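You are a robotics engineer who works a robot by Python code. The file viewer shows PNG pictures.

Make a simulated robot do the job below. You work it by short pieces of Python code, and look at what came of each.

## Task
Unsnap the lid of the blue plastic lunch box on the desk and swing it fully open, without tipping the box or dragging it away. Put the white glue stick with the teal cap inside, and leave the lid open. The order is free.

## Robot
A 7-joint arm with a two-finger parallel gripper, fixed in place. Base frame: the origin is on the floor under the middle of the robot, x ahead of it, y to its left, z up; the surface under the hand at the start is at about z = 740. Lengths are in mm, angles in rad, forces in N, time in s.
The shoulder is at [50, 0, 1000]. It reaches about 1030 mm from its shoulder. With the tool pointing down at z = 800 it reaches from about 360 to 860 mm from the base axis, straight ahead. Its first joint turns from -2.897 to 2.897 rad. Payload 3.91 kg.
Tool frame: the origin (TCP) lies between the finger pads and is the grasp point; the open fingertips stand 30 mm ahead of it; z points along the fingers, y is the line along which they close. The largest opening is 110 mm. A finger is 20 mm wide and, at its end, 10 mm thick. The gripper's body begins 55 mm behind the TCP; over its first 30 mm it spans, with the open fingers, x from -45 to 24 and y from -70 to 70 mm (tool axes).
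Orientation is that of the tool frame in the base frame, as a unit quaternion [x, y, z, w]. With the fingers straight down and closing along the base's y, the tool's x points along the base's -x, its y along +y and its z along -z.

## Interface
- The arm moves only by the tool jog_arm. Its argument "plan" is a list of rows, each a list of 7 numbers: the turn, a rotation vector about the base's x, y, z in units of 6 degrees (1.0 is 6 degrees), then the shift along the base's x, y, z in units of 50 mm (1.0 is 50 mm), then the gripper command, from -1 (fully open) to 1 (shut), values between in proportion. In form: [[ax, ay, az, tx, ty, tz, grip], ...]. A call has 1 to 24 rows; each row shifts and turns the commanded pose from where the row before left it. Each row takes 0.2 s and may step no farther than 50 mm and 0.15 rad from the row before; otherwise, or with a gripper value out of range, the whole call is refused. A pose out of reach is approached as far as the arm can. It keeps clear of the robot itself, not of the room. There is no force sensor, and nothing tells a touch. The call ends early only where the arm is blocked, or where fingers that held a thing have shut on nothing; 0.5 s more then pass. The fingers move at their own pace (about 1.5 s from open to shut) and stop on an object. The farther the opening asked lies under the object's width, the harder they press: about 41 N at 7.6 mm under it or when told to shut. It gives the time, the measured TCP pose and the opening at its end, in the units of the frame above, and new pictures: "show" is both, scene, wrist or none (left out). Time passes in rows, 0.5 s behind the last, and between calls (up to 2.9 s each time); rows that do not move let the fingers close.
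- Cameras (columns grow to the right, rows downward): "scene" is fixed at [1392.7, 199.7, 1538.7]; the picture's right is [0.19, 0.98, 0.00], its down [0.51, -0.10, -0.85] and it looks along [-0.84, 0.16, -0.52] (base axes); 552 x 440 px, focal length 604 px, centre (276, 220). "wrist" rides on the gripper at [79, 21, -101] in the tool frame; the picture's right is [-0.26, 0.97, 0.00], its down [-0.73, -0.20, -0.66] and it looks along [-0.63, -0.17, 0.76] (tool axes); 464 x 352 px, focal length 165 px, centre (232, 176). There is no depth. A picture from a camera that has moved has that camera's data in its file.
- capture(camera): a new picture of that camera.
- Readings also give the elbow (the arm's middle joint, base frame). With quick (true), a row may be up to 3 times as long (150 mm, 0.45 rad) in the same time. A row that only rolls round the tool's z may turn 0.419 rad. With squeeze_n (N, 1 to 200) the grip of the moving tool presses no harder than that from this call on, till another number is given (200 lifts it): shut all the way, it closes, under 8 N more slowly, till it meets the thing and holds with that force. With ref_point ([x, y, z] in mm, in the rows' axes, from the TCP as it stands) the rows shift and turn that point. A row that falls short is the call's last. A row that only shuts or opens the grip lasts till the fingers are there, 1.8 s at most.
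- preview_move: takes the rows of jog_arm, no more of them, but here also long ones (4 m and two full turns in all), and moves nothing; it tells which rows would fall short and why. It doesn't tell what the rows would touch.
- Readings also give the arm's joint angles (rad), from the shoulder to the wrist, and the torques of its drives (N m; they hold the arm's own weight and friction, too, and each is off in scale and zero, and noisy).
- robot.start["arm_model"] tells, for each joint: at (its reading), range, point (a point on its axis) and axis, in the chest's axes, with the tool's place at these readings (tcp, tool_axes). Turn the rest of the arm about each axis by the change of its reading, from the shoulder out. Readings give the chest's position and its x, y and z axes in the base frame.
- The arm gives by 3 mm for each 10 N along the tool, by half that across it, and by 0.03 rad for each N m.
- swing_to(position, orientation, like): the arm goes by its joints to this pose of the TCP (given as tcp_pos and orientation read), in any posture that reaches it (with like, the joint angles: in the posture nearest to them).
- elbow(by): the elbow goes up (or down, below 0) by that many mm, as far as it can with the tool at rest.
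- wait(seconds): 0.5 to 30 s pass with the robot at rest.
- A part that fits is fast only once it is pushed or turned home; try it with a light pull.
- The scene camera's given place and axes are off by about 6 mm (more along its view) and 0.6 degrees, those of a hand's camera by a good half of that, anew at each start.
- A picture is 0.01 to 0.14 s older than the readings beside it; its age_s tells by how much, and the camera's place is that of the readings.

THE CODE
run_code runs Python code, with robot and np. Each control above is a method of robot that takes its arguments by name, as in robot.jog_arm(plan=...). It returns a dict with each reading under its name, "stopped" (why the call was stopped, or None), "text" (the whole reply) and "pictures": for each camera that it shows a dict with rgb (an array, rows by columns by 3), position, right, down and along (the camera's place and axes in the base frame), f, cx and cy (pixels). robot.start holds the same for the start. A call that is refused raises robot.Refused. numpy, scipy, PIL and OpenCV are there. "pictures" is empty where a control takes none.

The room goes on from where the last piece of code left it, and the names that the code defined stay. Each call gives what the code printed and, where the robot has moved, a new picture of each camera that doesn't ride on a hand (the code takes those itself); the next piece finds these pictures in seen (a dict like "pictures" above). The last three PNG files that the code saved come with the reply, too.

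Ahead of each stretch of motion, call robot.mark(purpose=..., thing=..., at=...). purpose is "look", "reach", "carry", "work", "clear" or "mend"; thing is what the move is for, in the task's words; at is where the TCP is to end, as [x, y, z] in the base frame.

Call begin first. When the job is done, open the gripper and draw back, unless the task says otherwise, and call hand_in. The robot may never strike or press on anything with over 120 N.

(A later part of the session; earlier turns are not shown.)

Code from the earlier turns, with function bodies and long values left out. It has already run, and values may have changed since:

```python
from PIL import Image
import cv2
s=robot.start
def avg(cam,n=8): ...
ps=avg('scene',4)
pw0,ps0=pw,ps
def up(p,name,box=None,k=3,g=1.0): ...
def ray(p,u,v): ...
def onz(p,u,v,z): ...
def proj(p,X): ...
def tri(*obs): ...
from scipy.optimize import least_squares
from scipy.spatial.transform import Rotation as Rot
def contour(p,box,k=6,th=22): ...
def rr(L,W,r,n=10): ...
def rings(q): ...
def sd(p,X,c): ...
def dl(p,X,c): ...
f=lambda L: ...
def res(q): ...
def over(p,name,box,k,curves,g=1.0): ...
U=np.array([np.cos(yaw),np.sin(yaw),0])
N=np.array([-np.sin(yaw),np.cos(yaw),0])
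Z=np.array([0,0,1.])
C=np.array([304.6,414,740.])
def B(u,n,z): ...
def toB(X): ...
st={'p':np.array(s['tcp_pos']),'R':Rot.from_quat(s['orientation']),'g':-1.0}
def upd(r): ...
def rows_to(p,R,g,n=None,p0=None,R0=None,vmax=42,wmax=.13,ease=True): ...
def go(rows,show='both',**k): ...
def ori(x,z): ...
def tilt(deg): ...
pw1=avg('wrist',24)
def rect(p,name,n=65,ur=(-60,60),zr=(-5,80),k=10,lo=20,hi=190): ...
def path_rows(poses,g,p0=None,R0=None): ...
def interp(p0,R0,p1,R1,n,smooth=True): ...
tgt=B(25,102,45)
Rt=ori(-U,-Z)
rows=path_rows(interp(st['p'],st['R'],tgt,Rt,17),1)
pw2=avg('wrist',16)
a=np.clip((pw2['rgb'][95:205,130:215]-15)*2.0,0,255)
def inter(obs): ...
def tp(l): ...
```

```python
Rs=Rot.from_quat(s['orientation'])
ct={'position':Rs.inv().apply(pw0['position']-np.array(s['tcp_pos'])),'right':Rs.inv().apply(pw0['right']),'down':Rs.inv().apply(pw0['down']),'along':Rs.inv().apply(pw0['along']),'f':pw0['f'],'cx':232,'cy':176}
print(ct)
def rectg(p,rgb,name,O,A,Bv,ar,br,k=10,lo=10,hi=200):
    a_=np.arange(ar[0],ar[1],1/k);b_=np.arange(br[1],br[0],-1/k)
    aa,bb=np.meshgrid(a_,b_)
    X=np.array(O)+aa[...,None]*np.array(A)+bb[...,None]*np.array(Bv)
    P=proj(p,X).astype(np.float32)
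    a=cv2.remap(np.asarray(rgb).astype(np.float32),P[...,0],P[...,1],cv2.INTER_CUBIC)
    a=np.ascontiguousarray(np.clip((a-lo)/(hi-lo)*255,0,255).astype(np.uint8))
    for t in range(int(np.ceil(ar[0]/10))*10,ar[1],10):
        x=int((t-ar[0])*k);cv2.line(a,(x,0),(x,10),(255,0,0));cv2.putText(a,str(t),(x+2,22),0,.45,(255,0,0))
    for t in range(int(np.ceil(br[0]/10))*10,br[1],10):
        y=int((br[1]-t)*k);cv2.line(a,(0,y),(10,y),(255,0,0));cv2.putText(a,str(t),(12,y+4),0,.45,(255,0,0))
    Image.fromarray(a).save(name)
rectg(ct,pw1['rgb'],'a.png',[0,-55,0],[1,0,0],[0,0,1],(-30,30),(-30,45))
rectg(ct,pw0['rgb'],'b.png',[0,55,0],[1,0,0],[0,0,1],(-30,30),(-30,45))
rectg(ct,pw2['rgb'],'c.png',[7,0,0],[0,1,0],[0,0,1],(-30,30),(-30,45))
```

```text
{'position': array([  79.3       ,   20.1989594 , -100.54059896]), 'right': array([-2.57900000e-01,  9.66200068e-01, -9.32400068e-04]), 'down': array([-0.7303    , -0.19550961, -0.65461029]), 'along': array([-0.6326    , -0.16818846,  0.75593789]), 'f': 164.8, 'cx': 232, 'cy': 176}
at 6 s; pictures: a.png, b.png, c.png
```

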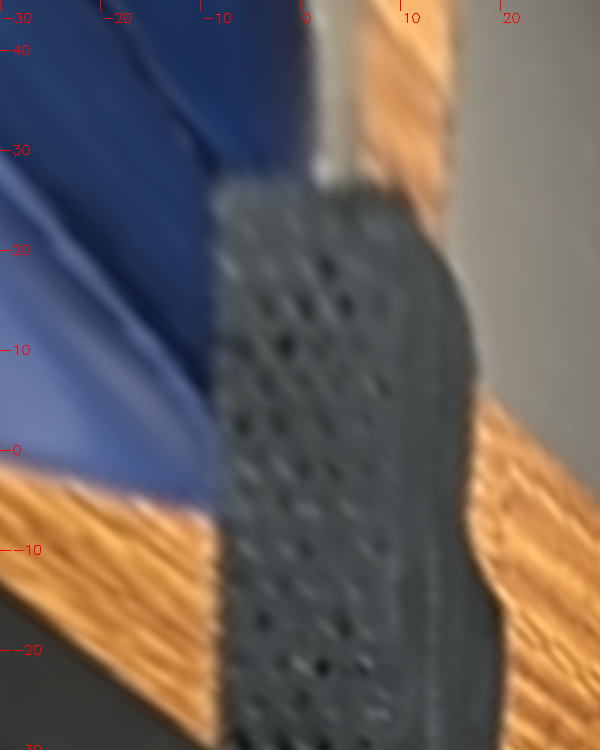

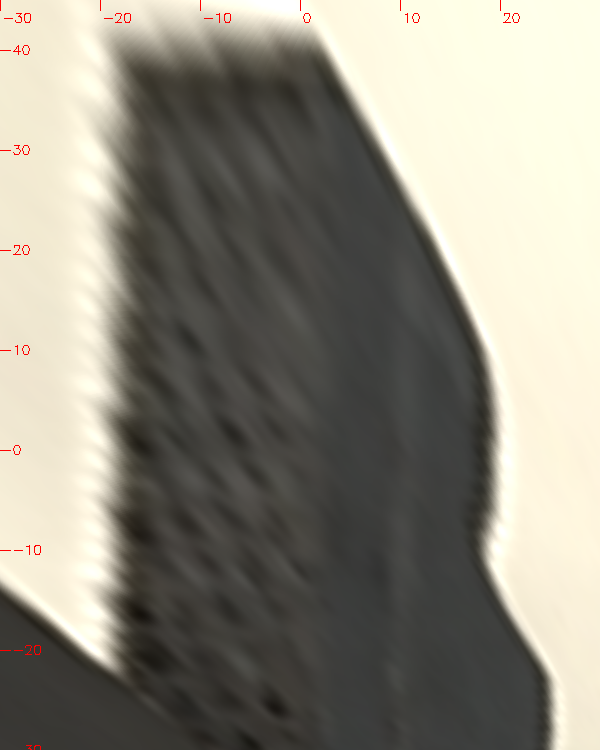

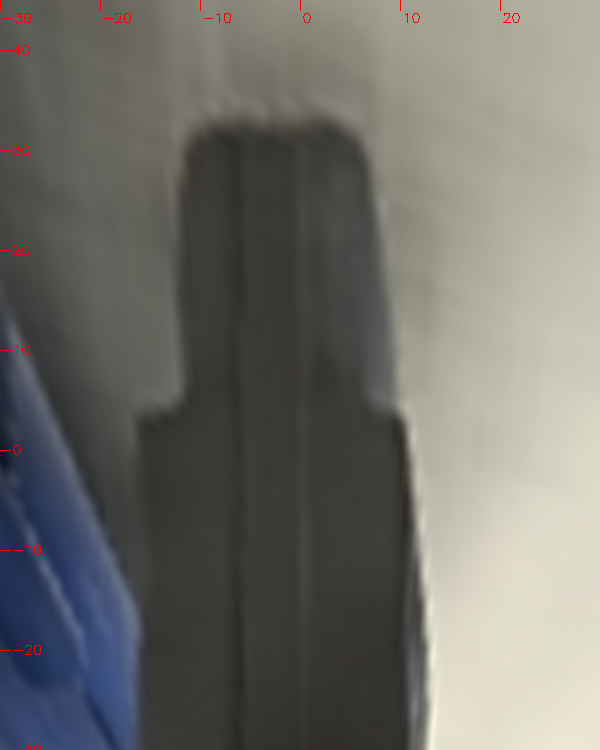

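```python
def camR(p): return np.c_[p['right'],p['down'],p['along']]
def corr(p,x):
    M=camR(p);M2=M@Rot.from_rotvec(x[3:6]).as_matrix()
    q=dict(p);q['position']=np.array(p['position'])+M@x[:3];q['right'],q['down'],q['along']=M2.T;return q
def lined(p,P0,D,px):
    a,b=proj(p,np.array(P0)-5*np.array(D)),proj(p,np.array(P0)+5*np.array(D));d=(b-a)/np.linalg.norm(b-a)
    return (np.atleast_2d(px)-a)@np.array([-d[1],d[0]])
ex,ey,ez=np.eye(3)
fo=[([-9.5,-55,10],ez,proj(ct,[[-8.3,-55,20],[-8,-55,-20]])),([9.5,-55,10],ez,proj(ct,[[9,-55,15],[9.2,-55,-20]])),([0,-55,30],ex,proj(ct,[[0,-55,26.8]])),
    ([-9.5,55,10],ez,proj(ct,[[-18.5,55,25],[-19,55,-15]])),([9.5,55,10],ez,proj(ct,[[2,55,35],[2.3,55,-20]])),([0,55,30],ex,proj(ct,[[-8,55,39.5]])),
    ([9.5,0,10],ez,proj(ct,[[7,-3,28],[7,-3,-25]])),([9.5,0,30],ey,proj(ct,[[7,-3,33.2]]))]
LN=[('seam',43,37.5),('shoulder out',68,65.3),('shoulder in',71,69.5),('lip root',54,50),('lip bottom',41,29.5),('pad bottom',19,9),('base bottom',8,8)]
PT={'pad bl':[(pw1,-27.5,19),(pw2,-17,9),(pw0,-28,8)],'pad br':[(pw1,22,19),(pw2,35.5,9)],'lip bl':[(pw1,-39,41),(pw2,-26,29.5),(pw0,-39.5,26)],'lip br':[(pw1,32,41),(pw2,52,29.5),(pw0,33,27)],'lip tl':[(pw1,-36.5,54),(pw2,-29,50)],'lip tr':[(pw1,31,54),(pw2,40,50)]}
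def edgepts(p,a,b,n=8,w=4):
    a=np.array(a,float);b=np.array(b,float);d=(b-a)/np.linalg.norm(b-a);nn=np.array([-d[1],d[0]]);out=[]
    g=np.asarray(p['rgb']).mean(-1).astype(np.float32)
    for t in np.linspace(0,1,n):
        c=a+(b-a)*t;ss=np.arange(-w,w,.1)
        P=(c+ss[:,None,None]*nn+np.arange(-3,4)[None,:,None]*d).astype(np.float32)
        v=cv2.remap(g,P[...,0],P[...,1],cv2.INTER_CUBIC).mean(1)
        gr=np.abs(np.convolve(np.gradient(v),np.ones(7),'same'));out.append(c+nn*ss[gr.argmax()])
    return np.array(out)
e0=edgepts(pw0,(170,47.5),(290,4));e0b=edgepts(pw0,(187,180),(205,210));e1=edgepts(pw1,(187,141),(255,5));e2=edgepts(pw2,(135,19),(440,224))
print(onz(pw0,*e0[0],740),onz(pw0,*e0[-1],740),onz(pw1,*e1[0],740),onz(pw1,*e1[-1],740),onz(pw2,*e2[0],740),onz(pw2,*e2[-1],740))
def resb(x,pr=False):
    c=corr(ct,x);r=[lined(c,*o_)/.5 for o_ in fo]
    for k,l in PT.items():
        obs=[(corr(p,x),*proj(p,B(u,65,z))) for p,u,z in l]
        X,_=tri(*obs);e=np.concatenate([proj(p,X)-[u,v] for p,u,v in obs]);r.append(e/.7)
        if pr: print(k,toB(X),np.round(e,1))
    for p,e in((pw0,e0),(pw1,e1),(pw2,e2)): r.append(lined(corr(p,x),[x[6],500,x[7]],ey,e)/1.2)
    r+= [x[:3]/3,x[3:6]/.006,[(x[7]-740)/2]]
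    return np.concatenate(r)
o=least_squares(resb,np.r_[np.zeros(6),202,740],x_scale=[1,1,1,.003,.003,.003,1,1],loss='soft_l1');xc=o.x;print(np.round(xc,4));print(np.round(resb(xc,True),1))
for nm,z1,z2 in LN:
    oo=least_squares(lambda y:np.r_[lined(corr(pw1,xc),B(0,*y),U,proj(pw1,B(0,65,z1))),lined(corr(pw2,xc),B(0,*y),U,proj(pw2,B(0,65,z2)))],[65,40]);print(nm,np.round(oo.x,1))
```

```text
[201.1622786  421.52488149 740.        ] [201.39545968 663.89058211 740.        ] [200.48741573 416.00218126 740.        ] [201.09759282 572.46714296 740.        ] [204.43756689 408.38728993 740.        ] [204.44807094 853.85546605 740.        ]
[ 6.903000e-01 -5.827000e-01 -3.445000e+00  1.400000e-03  7.400000e-03
  4.200000e-03  2.003460e+02  7.443679e+02]
pad bl [-23.1  73.8  26.4] [-0.4 -0.  -0.4  0.3  0.2  0. ]
pad br [24.6 73.2 25.4] [-0.4 -0.4 -0.3  0.7]
lip bl [-33.   75.8  49.7] [ 0.1  0.1 -1.7 -0.7  0.4 -0.3]
lip br [34.6 75.1 48.6] [ 0.2 -0.4 -0.9  0.5 -0.  -0.4]
lip tl [-32.6  70.7  57.6] [-0.1 -0.  -0.1  0.1]
lip tr [33.5 69.8 56.8] [-0.3 -0.3 -0.3  0.6]
[-0.6 -1.9  1.1  0.2 -0.4  0.3 -1.   0.6 -0.1  2.1 -0.8 -2.5 -0.8 -0.6
 -0.1 -0.5  0.4  0.3  0.1 -0.6 -0.5 -0.5  1.   0.1  0.2 -2.4 -1.   0.6
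 -0.4  0.3 -0.5 -1.4  0.7 -0.1 -0.5 -0.1 -0.  -0.1  0.2 -0.4 -0.5 -0.4
  0.8 -0.5 -0.1 -0.2 -0.4 -0.5 -0.5 -0.6 -0.7 -0.   0.3  0.4  0.4  0.4
  0.3  0.3  0.1  0.4 -0.3 -0.2 -0.1 -0.1  0.2  0.  -0.   0.2 -0.2 -1.1
  0.2  1.2  0.7  2.2]
seam [72.2 48.4]
shoulder out [70.  71.1]
shoulder in [68.3 72.9]
lip root [71.1 58.2]
lip bottom [77.  50.7]
pad bottom [74.7 27.6]
base bottom [67.3  9.1]
at 6 s; pictures: none, as the robot has not moved
```

```python
for z in (750,800,850,900,950):
    a=onz(ps,368,130,z);print(z,np.round(a),[np.round(proj(pw2,[a[0],a[1],h])) for h in (0,300,600)])
# hinge from scene view
for px in [(165,440),(285,490),(520,582),(650,637)]:
    print([toB(onz(ps,*f([px])[0],740+h)) for h in (43,47)])
def side(a):
    a=np.radians(a);return ori(-U,-Z*np.cos(a)-N*np.sin(a))
def pose_tip(n,z,a,gap,u=0.7):
    R=side(a);return B(u,n,z)-R.apply([0,gap/2,30]),R
G=lambda gap:1-2*gap/110
HN,HZ=-68,46
def pose_arc(phi,rad,a,gap,off=0):
    f_=np.radians(phi);return pose_tip(HN+rad*np.cos(f_)-off*np.sin(f_),HZ+rad*np.sin(f_)+off*np.cos(f_),a,gap)
poses=[pose_tip(100,38,70,50),pose_tip(70,38,70,50)]+[pose_arc(p_,125,np.clip(90-p_,-65,70),50) for p_ in range(20,181,20)]
print(robot.preview_move(plan=path_rows(poses,0))['text'])
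```

```text
750 [-394.  853.  750.] [array([ 449., -104.]), array([ 648., -229.]), array([ 5075., -3011.])]
800 [-281.  812.  800.] [array([399., -59.]), array([ 527., -129.]), array([1463., -642.])]
850 [-168.  771.  850.] [array([358., -22.]), array([440., -58.]), array([ 829., -226.])]
900 [-54. 729. 900.] [array([323.,   9.]), array([375.,  -4.]), array([565., -53.])]
950 [ 59. 688. 950.] [array([294.,  36.]), array([325.,  37.]), array([421.,  42.])]
[array([-83. , -68.5,  43. ]), array([-79.3, -73. ,  47. ])]
[array([-41.4, -69.3,  43. ]), array([-37.9, -73.8,  47. ])]
[array([ 35. , -68.5,  43. ]), array([ 38.1, -73. ,  47. ])]
[array([ 76.5, -69.6,  43. ]), array([ 79.3, -74.1,  47. ])]
every row is in reach
at 6 s; pictures: scene
```

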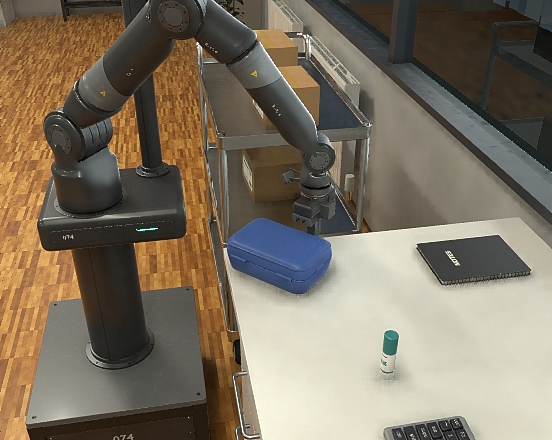

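```python
HN,HZ=-72,46
p1,R1=pose_tip(86,38,70,50)
n=14
poses=interp(st['p'],st['R'],p1,R1,n)
ss=[(t*t*(3-2*t)) for t in np.arange(1,n+1)/n]
poses=[(p+N*10*np.sin(np.pi*t),R) for (p,R),t in zip(poses,ss)]
gaps=[0]*5+[10,20,30,40,50,50,50,50,50]
for (p,R),g in zip(poses,gaps): print(toB(p+R.apply([0,-g/2-10,30])),toB(p+R.apply([0,-g/2,30])),toB(p+R.apply([0,g/2+10,30])),toB(p+R.apply([0,70,-55])))
robot.mark(purpose='reach',thing='lip of the lunch box lid',at=p1.tolist())
r=go(path_rows(poses,[G(g) for g in gaps]))
pw3=avg('wrist',12);up(pw3,'w.png',k=3,g=.8);print(toB(pw3['position']))
rect(pw3,'r.png')
```

```text
[26.4 93.3 15.3] [ 26.3 103.3  15.1] [ 26.2 113.3  14.9] [ 25.7 174.8  98.9]
[25.3 93.2 16.9] [ 25.2 103.2  16.3] [ 25.2 113.2  15.6] [ 24.6 178.7  96.4]
[23.7 93.1 19.6] [ 23.6 103.   18.2] [ 23.6 112.9  16.8] [ 23.  184.4  92.3]
[21.6 92.8 23.3] [ 21.5 102.5  20.9] [ 21.5 112.2  18.5] [ 21.  190.8  86.7]
[19.2 92.1 27.9] [ 19.1 101.5  24.5] [ 19.1 110.9  21. ] [ 18.6 196.7  79.8]
[16.5 86.5 35.7] [16.5 95.4 31.1] [ 16.4 113.1  21.8] [ 16.  201.2  71.8]
[13.8 80.9 45.1] [13.7 89.1 39.4] [ 13.7 113.7  22.2] [ 13.3 203.4  63.2]
[11.  75.5 55.8] [11.  82.9 49.1] [ 10.9 112.4  22.1] [ 10.7 203.   54.5]
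[ 8.3 70.6 67.2] [ 8.3 77.1 59.6] [  8.3 109.5  21.6] [  8.1 200.2  46.2]
[ 5.9 66.6 78.7] [ 5.9 72.2 70.4] [  5.8 105.6  20.6] [  5.7 195.7  38.9]
[ 3.8 66.  85.2] [ 3.8 70.7 76.4] [ 3.8 99.2 23.5] [  3.7 190.6  33. ]
[ 2.2 65.6 90.1] [ 2.1 69.7 81. ] [ 2.1 94.  26.1] [  2.1 185.9  28.5]
[ 1.1 65.5 93.3] [ 1.1 69.1 83.9] [ 1.1 90.6 27.9] [  1.1 182.5  25.7]
[ 0.7 65.5 94.4] [ 0.7 68.9 85. ] [ 0.7 89.4 28.6] [  0.7 181.3  24.8]
t 9.1 tcp [230.1, 489.4, 811.4] B [  1.  106.   71.4] gap 49.7 stop None
 q [-1.559, 1.0, -0.08, 1.569, -0.749, 1.59, 1.112] 
 tau [-0.9, -29.61, -4.3, -5.88, -0.4, 0.83, 0.46]
None 3.329074977071174
[-78.5 206.8  85.4]
at 9 s; pictures: scene, w.png, r.png
```

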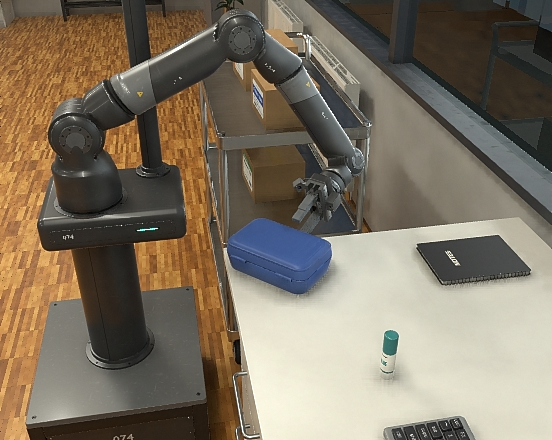

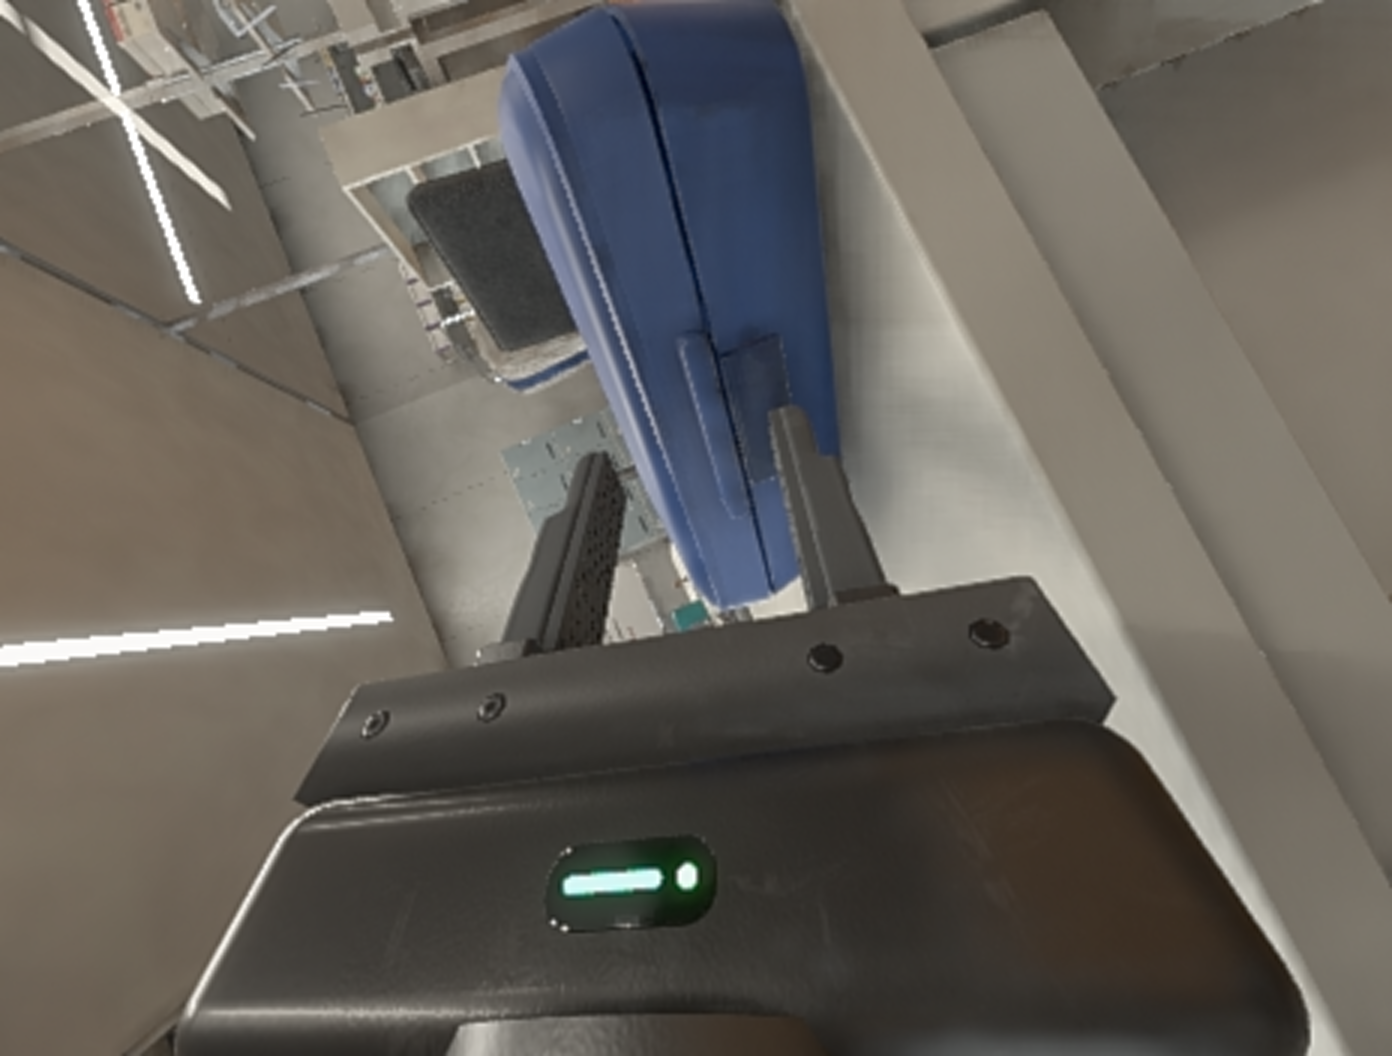

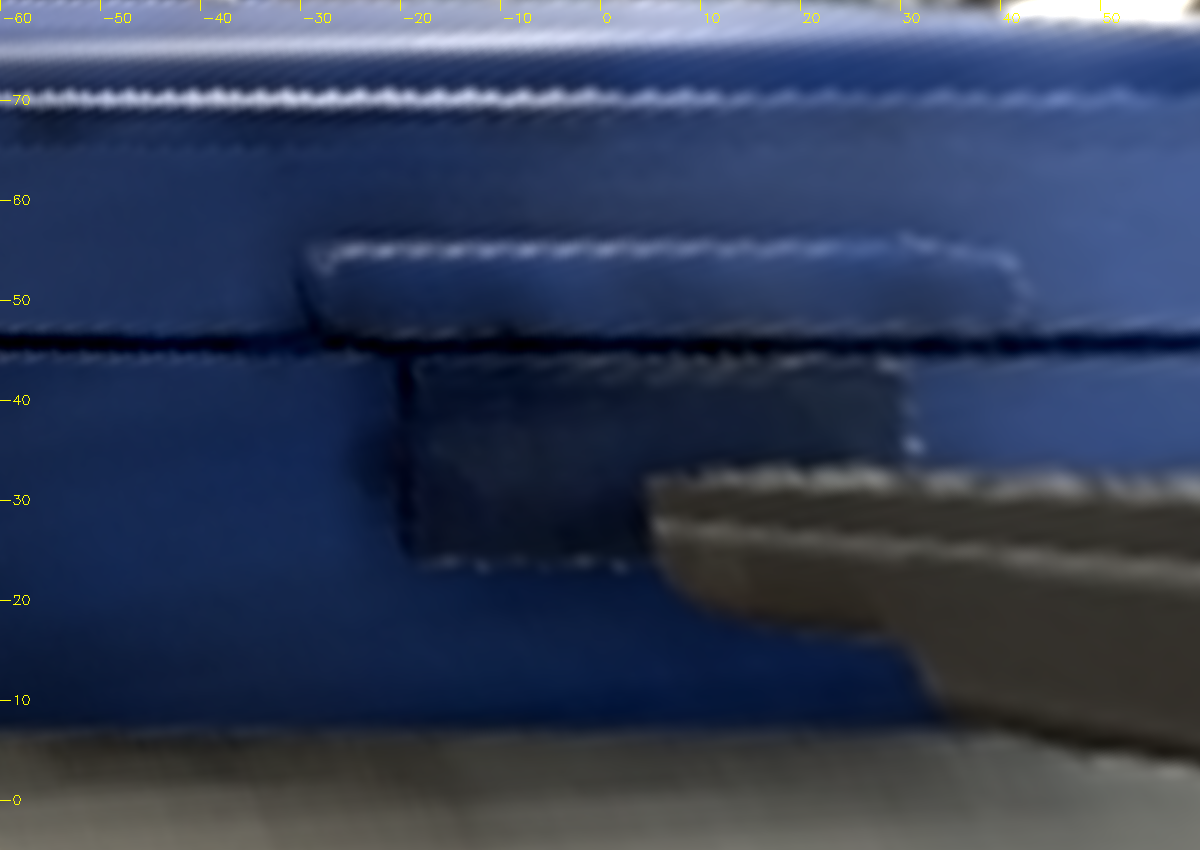

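```python
ps3=avg('scene',4)
def tipB(gap=None):
    g=st['r']['finger_gap'] if gap is None else gap
    return toB(st['p']+st['R'].apply([0,g/2,30]))
print(tipB())
p1,R1=pose_tip(70.5,39,70,50)
robot.mark(purpose='work',thing='snap of the lunch box lid',at=p1.tolist())
r=go(path_rows(interp(st['p'],st['R'],p1,R1,5),G(50)))
print(tipB())
pw4=avg('wrist',12);ps4=avg('scene',4)
up(pw4,'w.png',(160,0,320,220),k=6,g=.8)
rect(corr(pw3,xc),'r0.png',n=70.5,ur=(-110,70),k=7);rect(corr(pw4,xc),'r.png',n=70.5,ur=(-110,70),k=7)
def shift(a,b,box):
    A=a['rgb'][box[1]:box[3],box[0]:box[2]];Bb=b['rgb'][box[1]:box[3],box[0]:box[2]]
    m=lambda x:np.clip((x[...,2]-x[...,0]+10)/50,0,1).sum(0)
    return (m(Bb)-m(A)).mean()
print('back edge px',shift(ps3,ps4,(245,268,295,300)))
```

```text
None 0.6713740454433315
[ 1.1 86.1 37.9]
t 10.5 tcp [241.2, 476.7, 811.3] B [-0.2 89.2 71.3] gap 49.7 stop None
 q [-1.543, 0.981, -0.086, 1.609, -0.759, 1.557, 1.114] 
 tau [-0.32, -29.9, -4.06, -5.3, -0.38, 1.0, 0.44]
[-0.2 69.5 37.6]
None 3.5475394689960167
None 0.6719890220500631
back edge px -0.0018000000000006544
at 10 s; pictures: scene, w.png, r0.png, r.png
```

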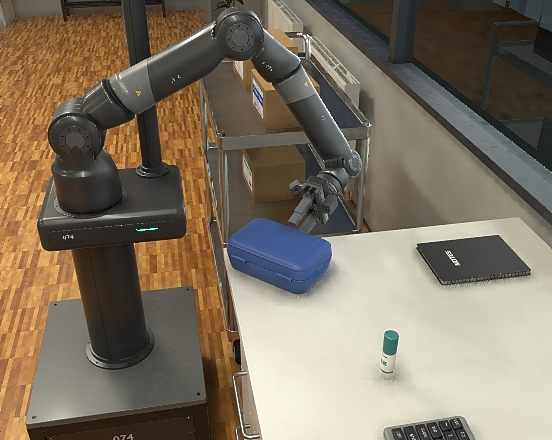

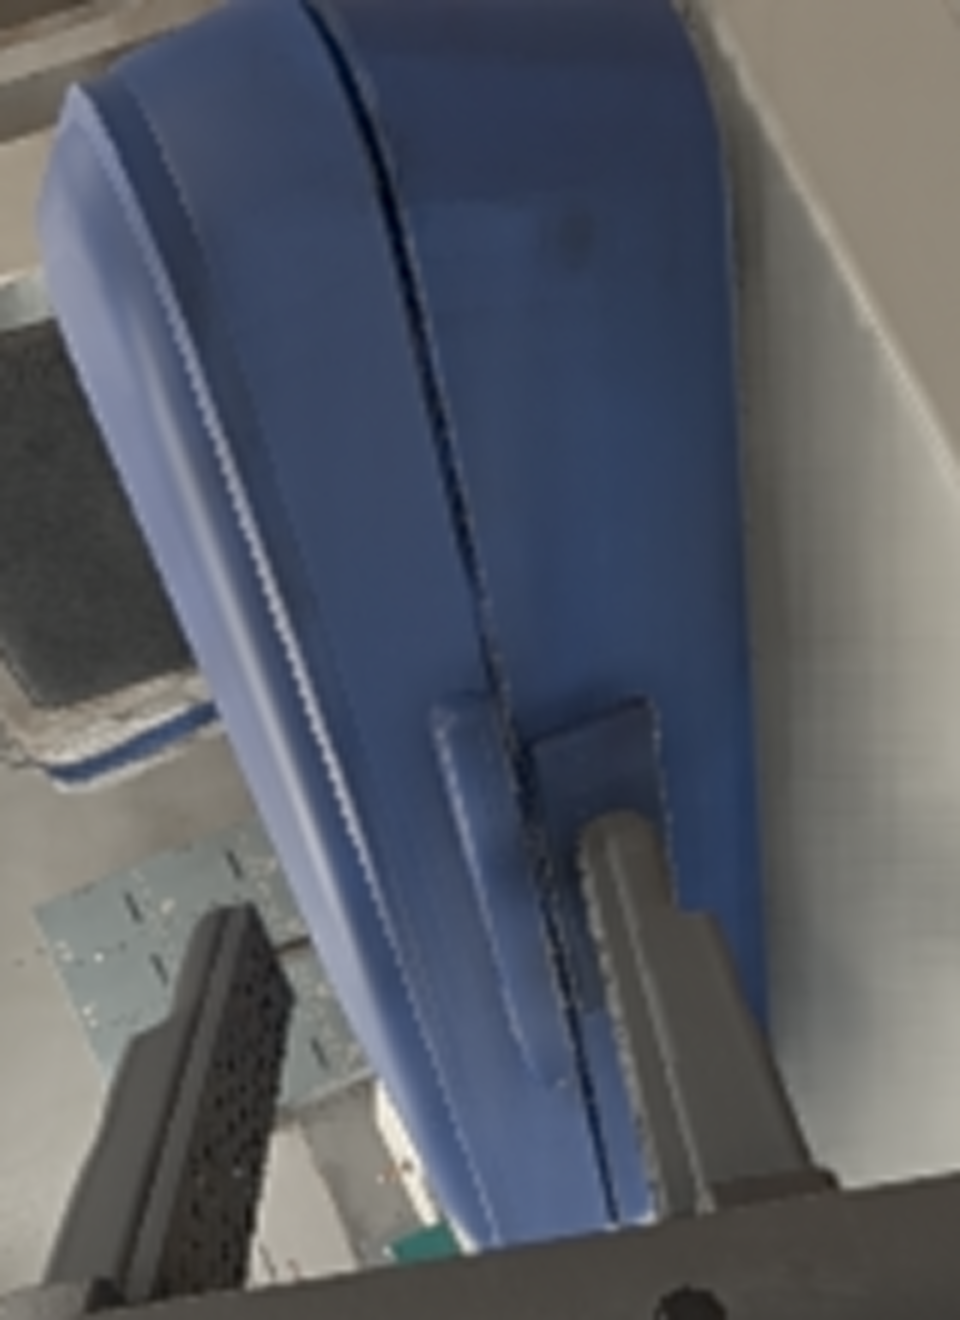

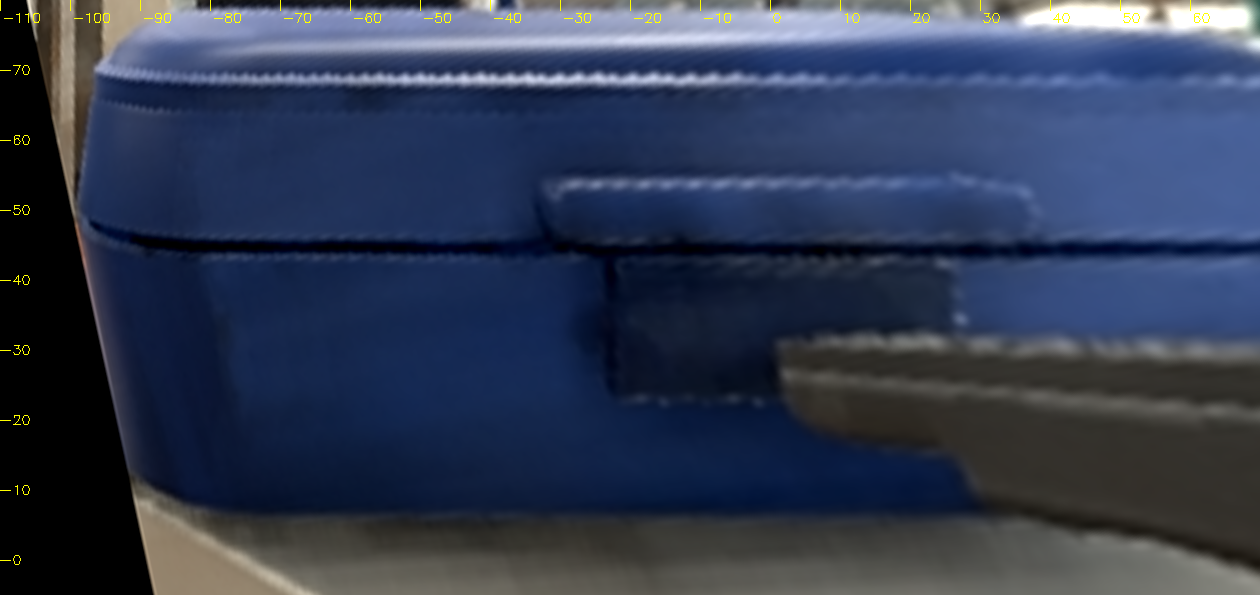

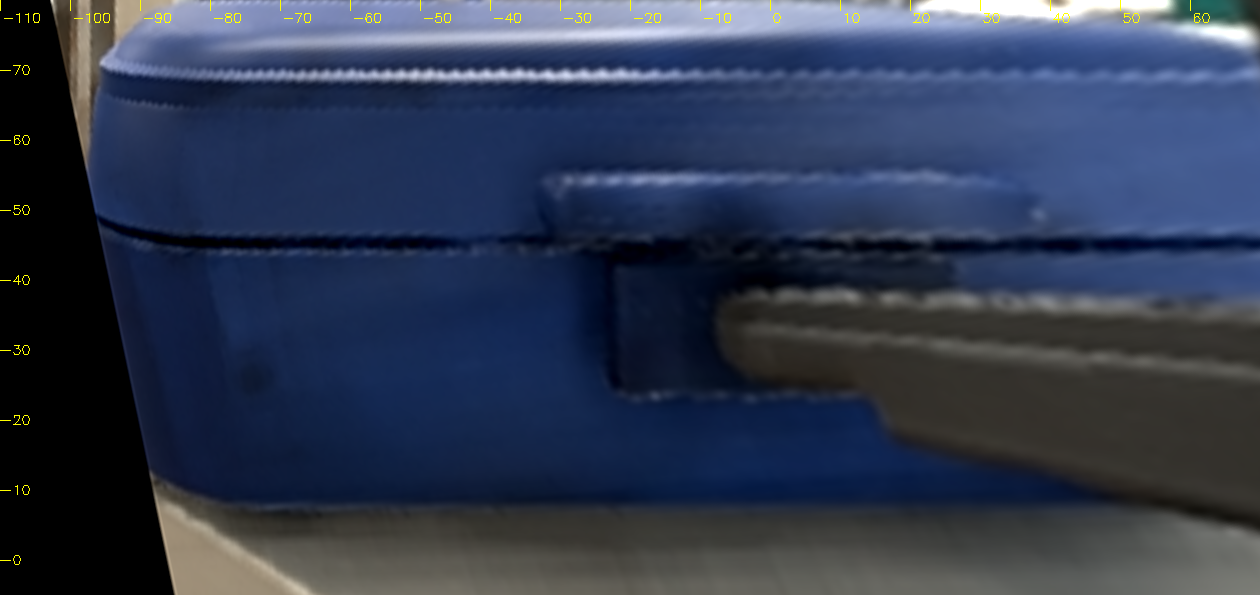

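```python
d=[(-.4,3),(-.4,4),(-.2,3),(-.2,2.5),(-.2,2.5),(-.2,3)]
rows=[[0,0,0,*((N*a+Z*b)/50).tolist(),G(50)] for a,b in d]
robot.mark(purpose='work',thing='lid of the lunch box',at=(st['p']-1.6*N+18*Z).tolist())
r=go(rows)
print(tipB())
pw5=avg('wrist',8);ps5=avg('scene',4)
up(pw5,'w.png',(160,0,320,220),k=5,g=.8)
rect(corr(pw5,xc),'r.png',n=70.5,ur=(-110,70),zr=(-5,100),k=7)
up(ps5,'s.png',(210,190,350,310),6)
print('back edge px',shift(ps3,ps5,(245,268,295,300)))
```

```text
t 12.0 tcp [242.1, 475.6, 831.7] B [-0.3 87.8 91.7] gap 49.7 stop None
 q [-1.543, 0.942, -0.087, 1.625, -0.761, 1.573, 1.096] 
 tau [-0.82, -29.03, -4.33, -5.81, -0.46, 0.86, 0.41]
[-0.4 68.2 58. ]
None 5.113088040905503
None 0.6713959919608157
back edge px 0.35869999999999963
at 12 s; pictures: scene, w.png, r.png, s.png
```

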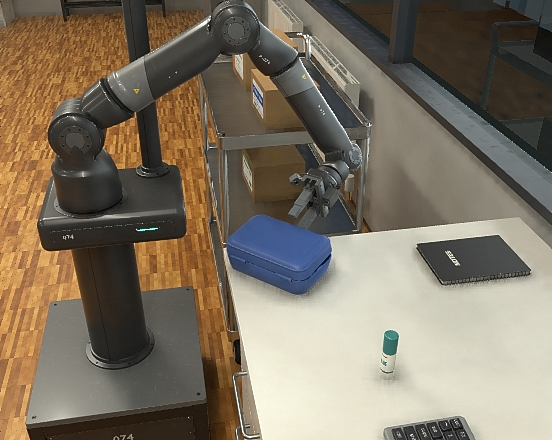

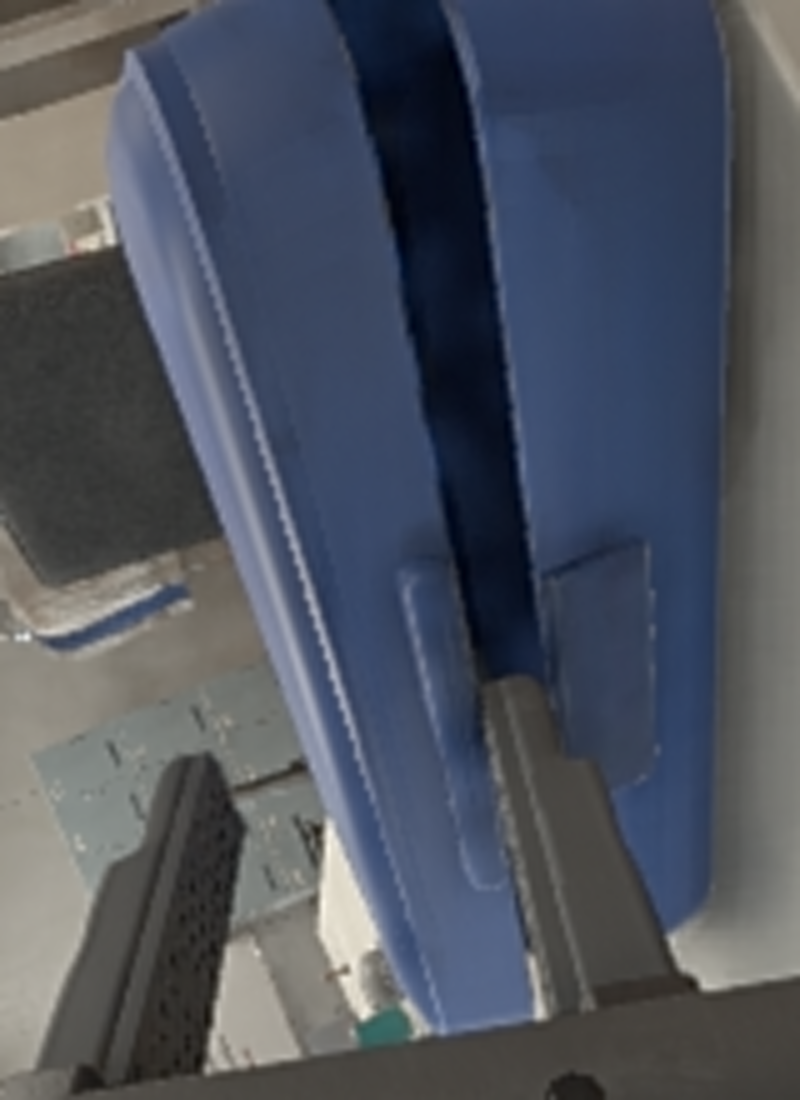

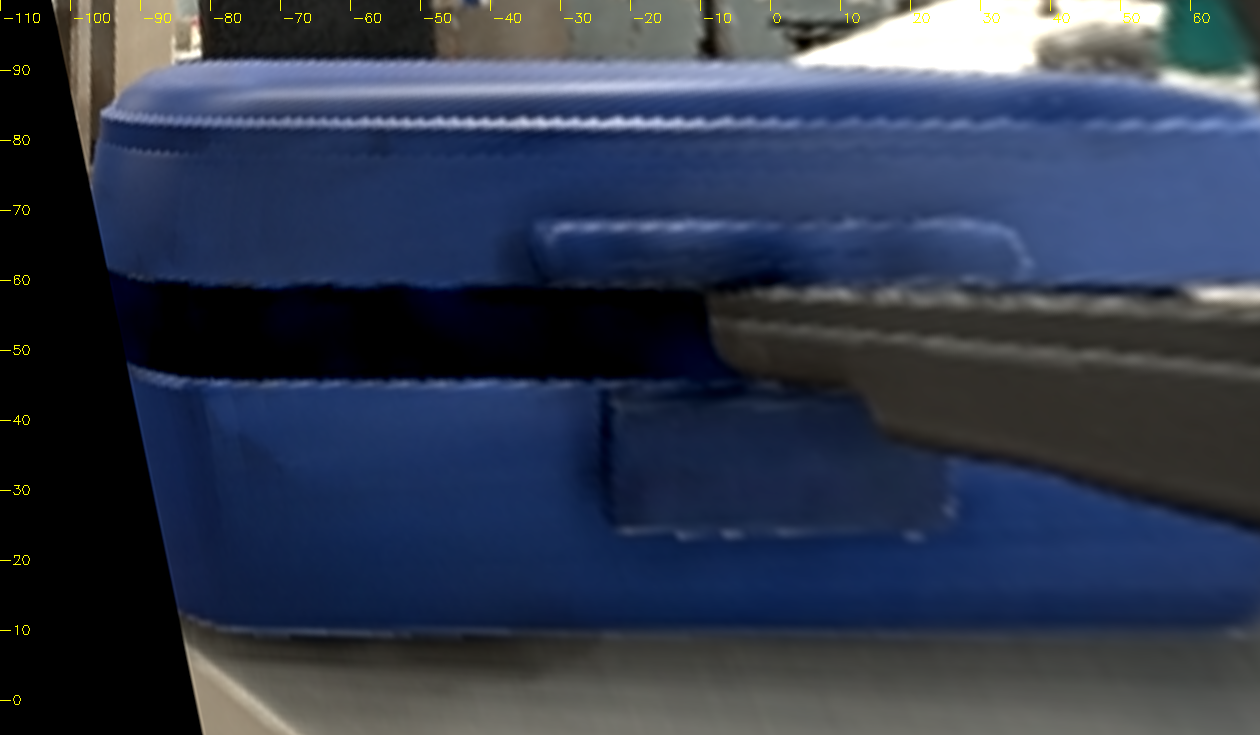

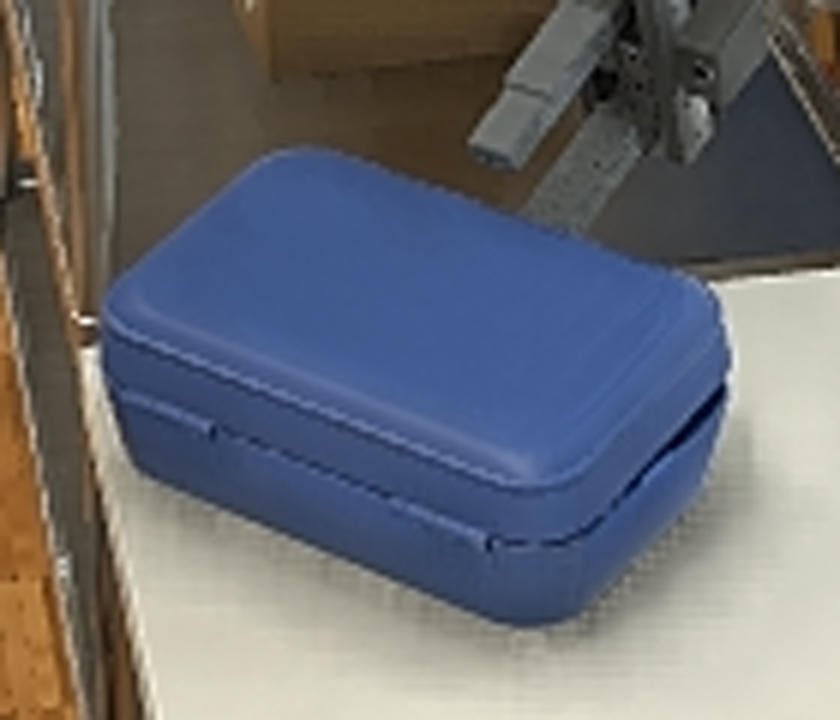

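```python
HN,HZ=-72.5,46
ph=[8,12,17,23,29,35,42,49,56,63,70,76,82,86,88]
rad=np.interp(ph,[5,12,23,42,56],[141,139,133,123,120])
aa=np.interp(ph,[5,12,23,35,180],[70,69,64,55,-90])
poses=[pose_arc(p_,r_,a_,50) for p_,r_,a_ in zip(ph,rad,aa)]
rows=path_rows(poses,G(50));print(robot.preview_move(plan=rows)['text'])
robot.mark(purpose='work',thing='lid of the lunch box',at=poses[-1][0].tolist())
r=go(rows)
print(tipB())
pw6=avg('wrist',6);ps6=avg('scene',4)
up(pw6,'w.png',k=3,g=.8)
up(ps6,'s.png',(200,130,360,320),6)
print('back edge px',shift(ps3,ps6,(245,268,295,300)))
```

```text
every row is in reach
t 15.3 tcp [370.4, 350.5, 935.3] B [  1.3 -91.4 195.3] gap 49.7 stop None
 q [-0.766, 0.293, 0.089, 2.047, -0.08, 0.805, 0.12] 
 tau [-0.75, -18.57, -1.93, -7.44, 0.15, -0.25, 0.56]
[  1.4 -67.5 164.5]
None 2.536205933518906
None 0.6718132555593582
back edge px 13.7054
at 15 s; pictures: scene, w.png, s.png
```

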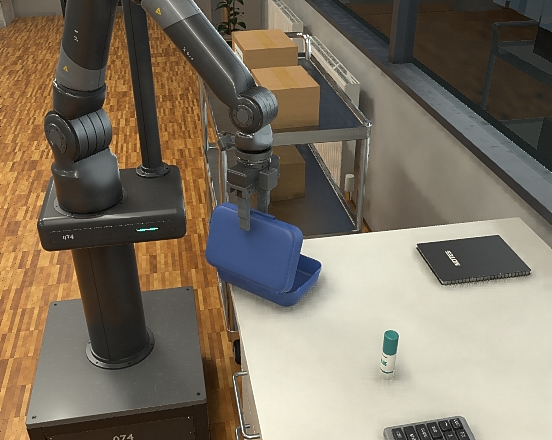

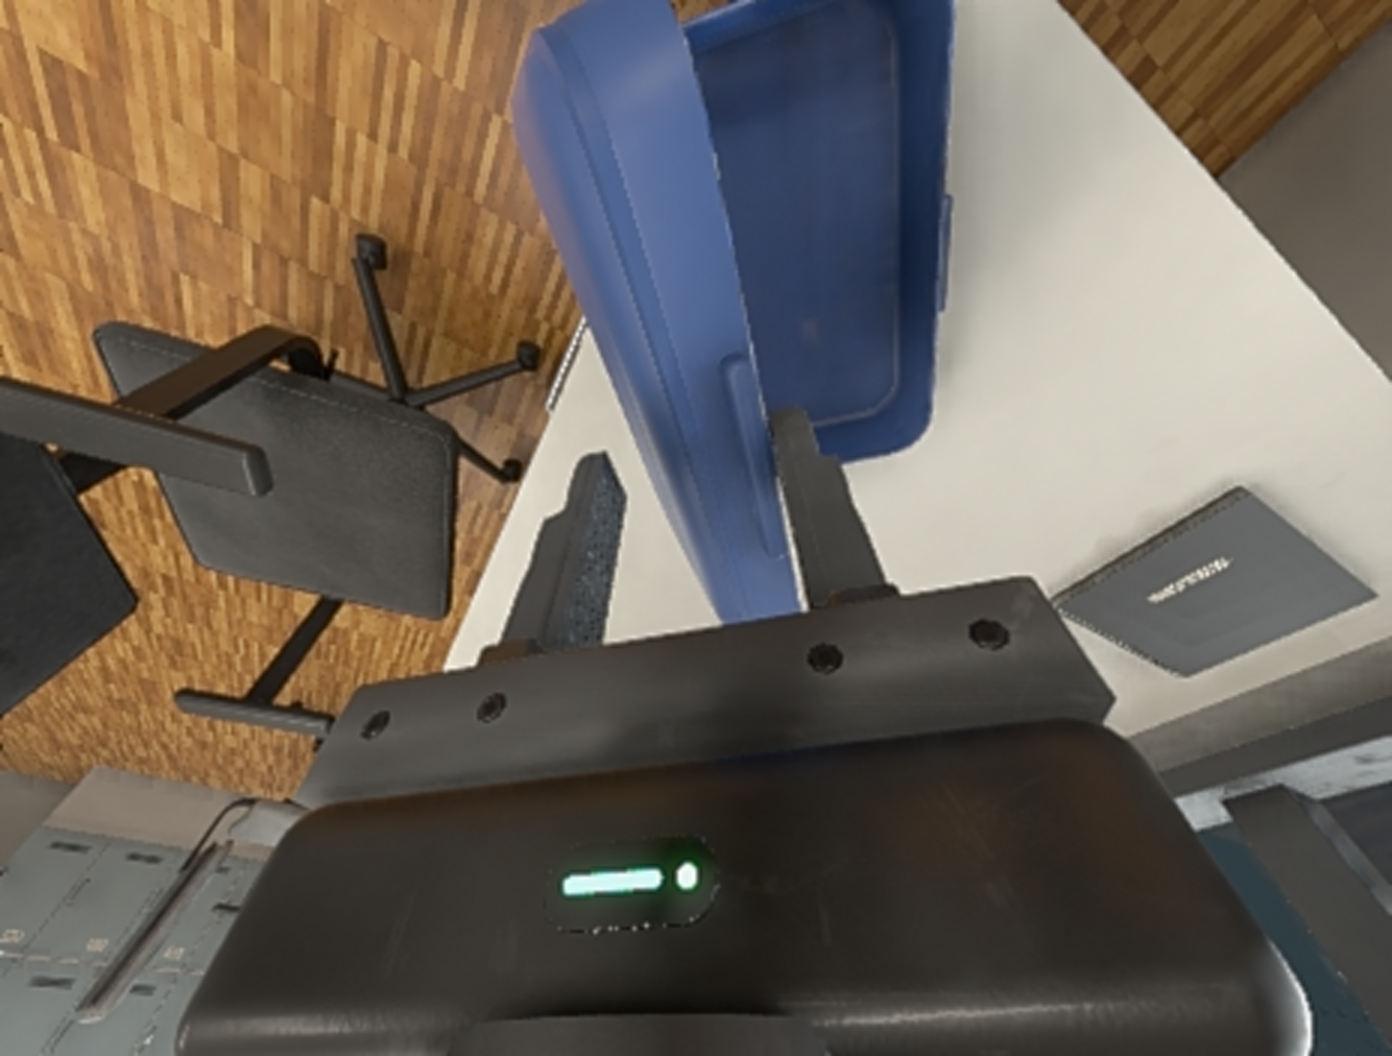

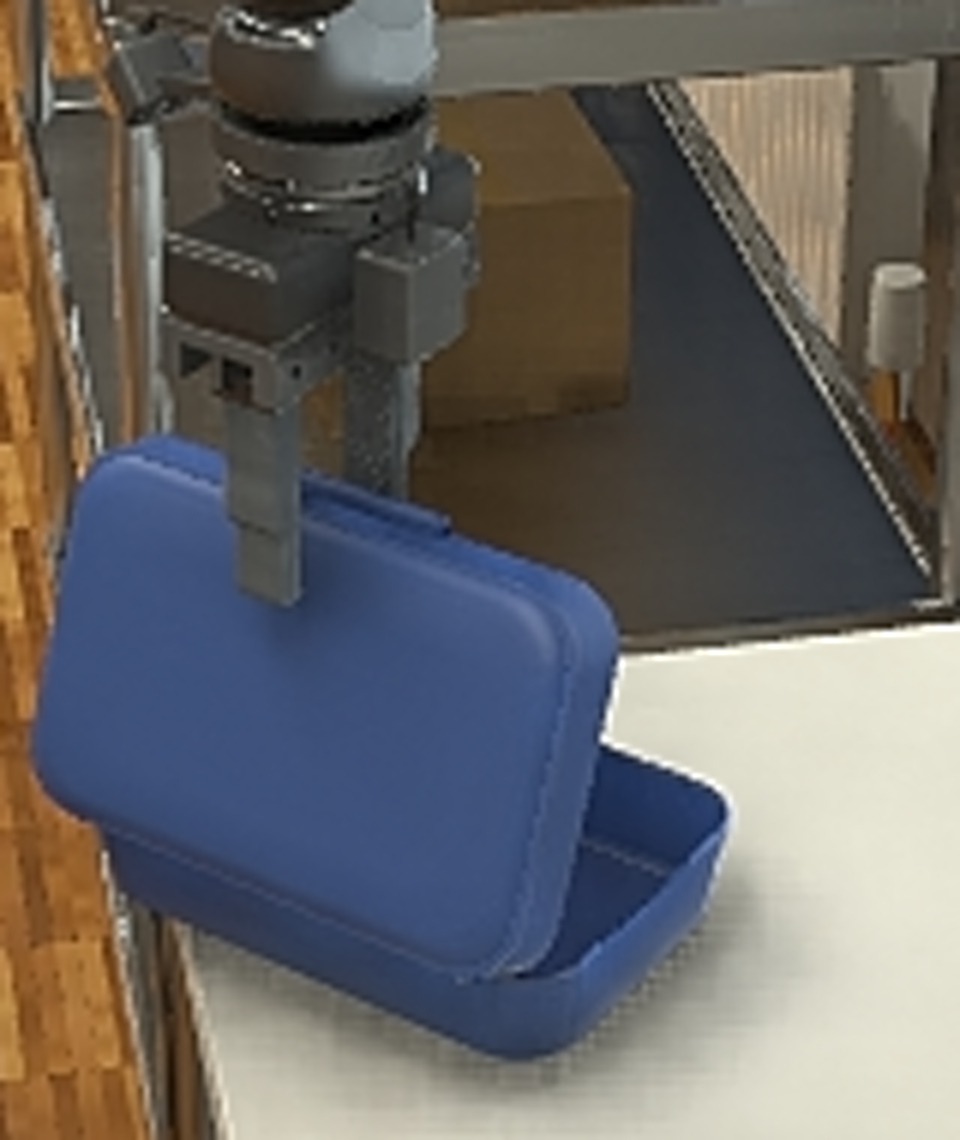

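```python
def model(du,dn,dy,phi,tip=0,L=209,W=137,rc=25,hn=-70.5):
    # box frame: centre of the base
    def ring(ins,z,n=10):
        P=rr(L-2*ins,W-2*ins,max(rc-ins,2),n);return np.c_[P,np.full(len(P),float(z))]
    base=[ring(9,0),ring(5,5),ring(0,46)]
    lid=[ring(0,46.5),ring(2,69),ring(6,76),ring(12,79)]
    lid.append(np.array([[-34,W/2,46.5],[-34,W/2+5,46.5],[34,W/2+5,46.5],[34,W/2,46.5],[34,W/2,56],[-34,W/2,56]]))
    h=np.array([0,hn,46]);Rl=Rot.from_rotvec([np.radians(phi),0,0])
    lid=[Rl.apply(P-h)+h for P in lid]
    e=np.array([0,-W/2+8,0]);Rt=Rot.from_rotvec([np.radians(tip),0,0])
    Rz=Rot.from_rotvec([0,0,np.radians(dy)])
    T=lambda P:C+(Rz.apply(Rt.apply(P-e)+e)+[du,dn,0])@np.array([U,N,Z])
    return [T(P) for P in base],[T(P) for P in lid]
# check on the closed box
c3=contour(ps0,(215,205,340,305),th=45)
def r0(x):
    b,l=model(x[0],x[1],x[2],0,L=x[3],W=x[4]);return sd(ps0,np.vstack(b+l),c3[::10])
o=least_squares(r0,[0,0,0,209,137],loss='soft_l1',f_scale=.5);print('closed',np.round(o.x,1),np.abs(o.fun).mean())
c6=corr(pw6,xc)
g3=lambda L:(np.array(L)+.5)/3-.5
rim=g3([(955,10),(948,150),(938,340),(932,410),(918,443),(890,454),(850,461)])
lrim=g3([(680,20),(700,90),(722,200),(748,330),(790,560),(799,605)])
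gs=lambda L:(np.array(L)+.5)/6-.5+[200,130]
srim=gs([(610,742),(690,772),(727,810),(700,852),(600,945),(550,977)])
sbot=gs([(150,905),(300,968),(450,1033),(525,1057),(600,1015),(680,935)])
slid=gs([(35,750),(65,540),(165,437),(500,545),(615,640),(595,800),(80,815)])
def r6(x):
    b,l=model(*x);return np.r_[dl(c6,b[2],rim),dl(c6,l[0],lrim)*.5,dl(ps6,b[2],srim),sd(ps6,np.vstack(b),sbot),sd(ps6,np.vstack(l),slid)]
o=least_squares(r6,[0,-30,0,77,0],loss='soft_l1');x6=o.x;print(np.round(x6,1),np.round(o.fun,1))
b,l=model(*x6)
over(c6,'w.png',(100,0,400,240),4,b+l);over(ps6,'s.png',(200,180,340,320),7,b+l)
print('min y of bottom',b[0][:,1].min())
```

```text
closed [ -1.    4.4  -0.6 207.1 115.3] 1.3226085031902572
[  2.3 -47.4  -0.1  70.   -0.7] [ 0.2  0.1  0.   0.6  0.7  0.3  0.8  0.1  0.1  0.1  0.2  0.3  0.3  0.
  0.   0.5  0.5  0.4  1.2 -0.3 -0.6 -0.5 -0.9 -0.3 -0.6 -0.8  0.3 -0.2
 -0.7 -0.3  1.3  0.1]
min y of bottom 279.2437561032626
at 15 s; pictures: w.png, s.png
```

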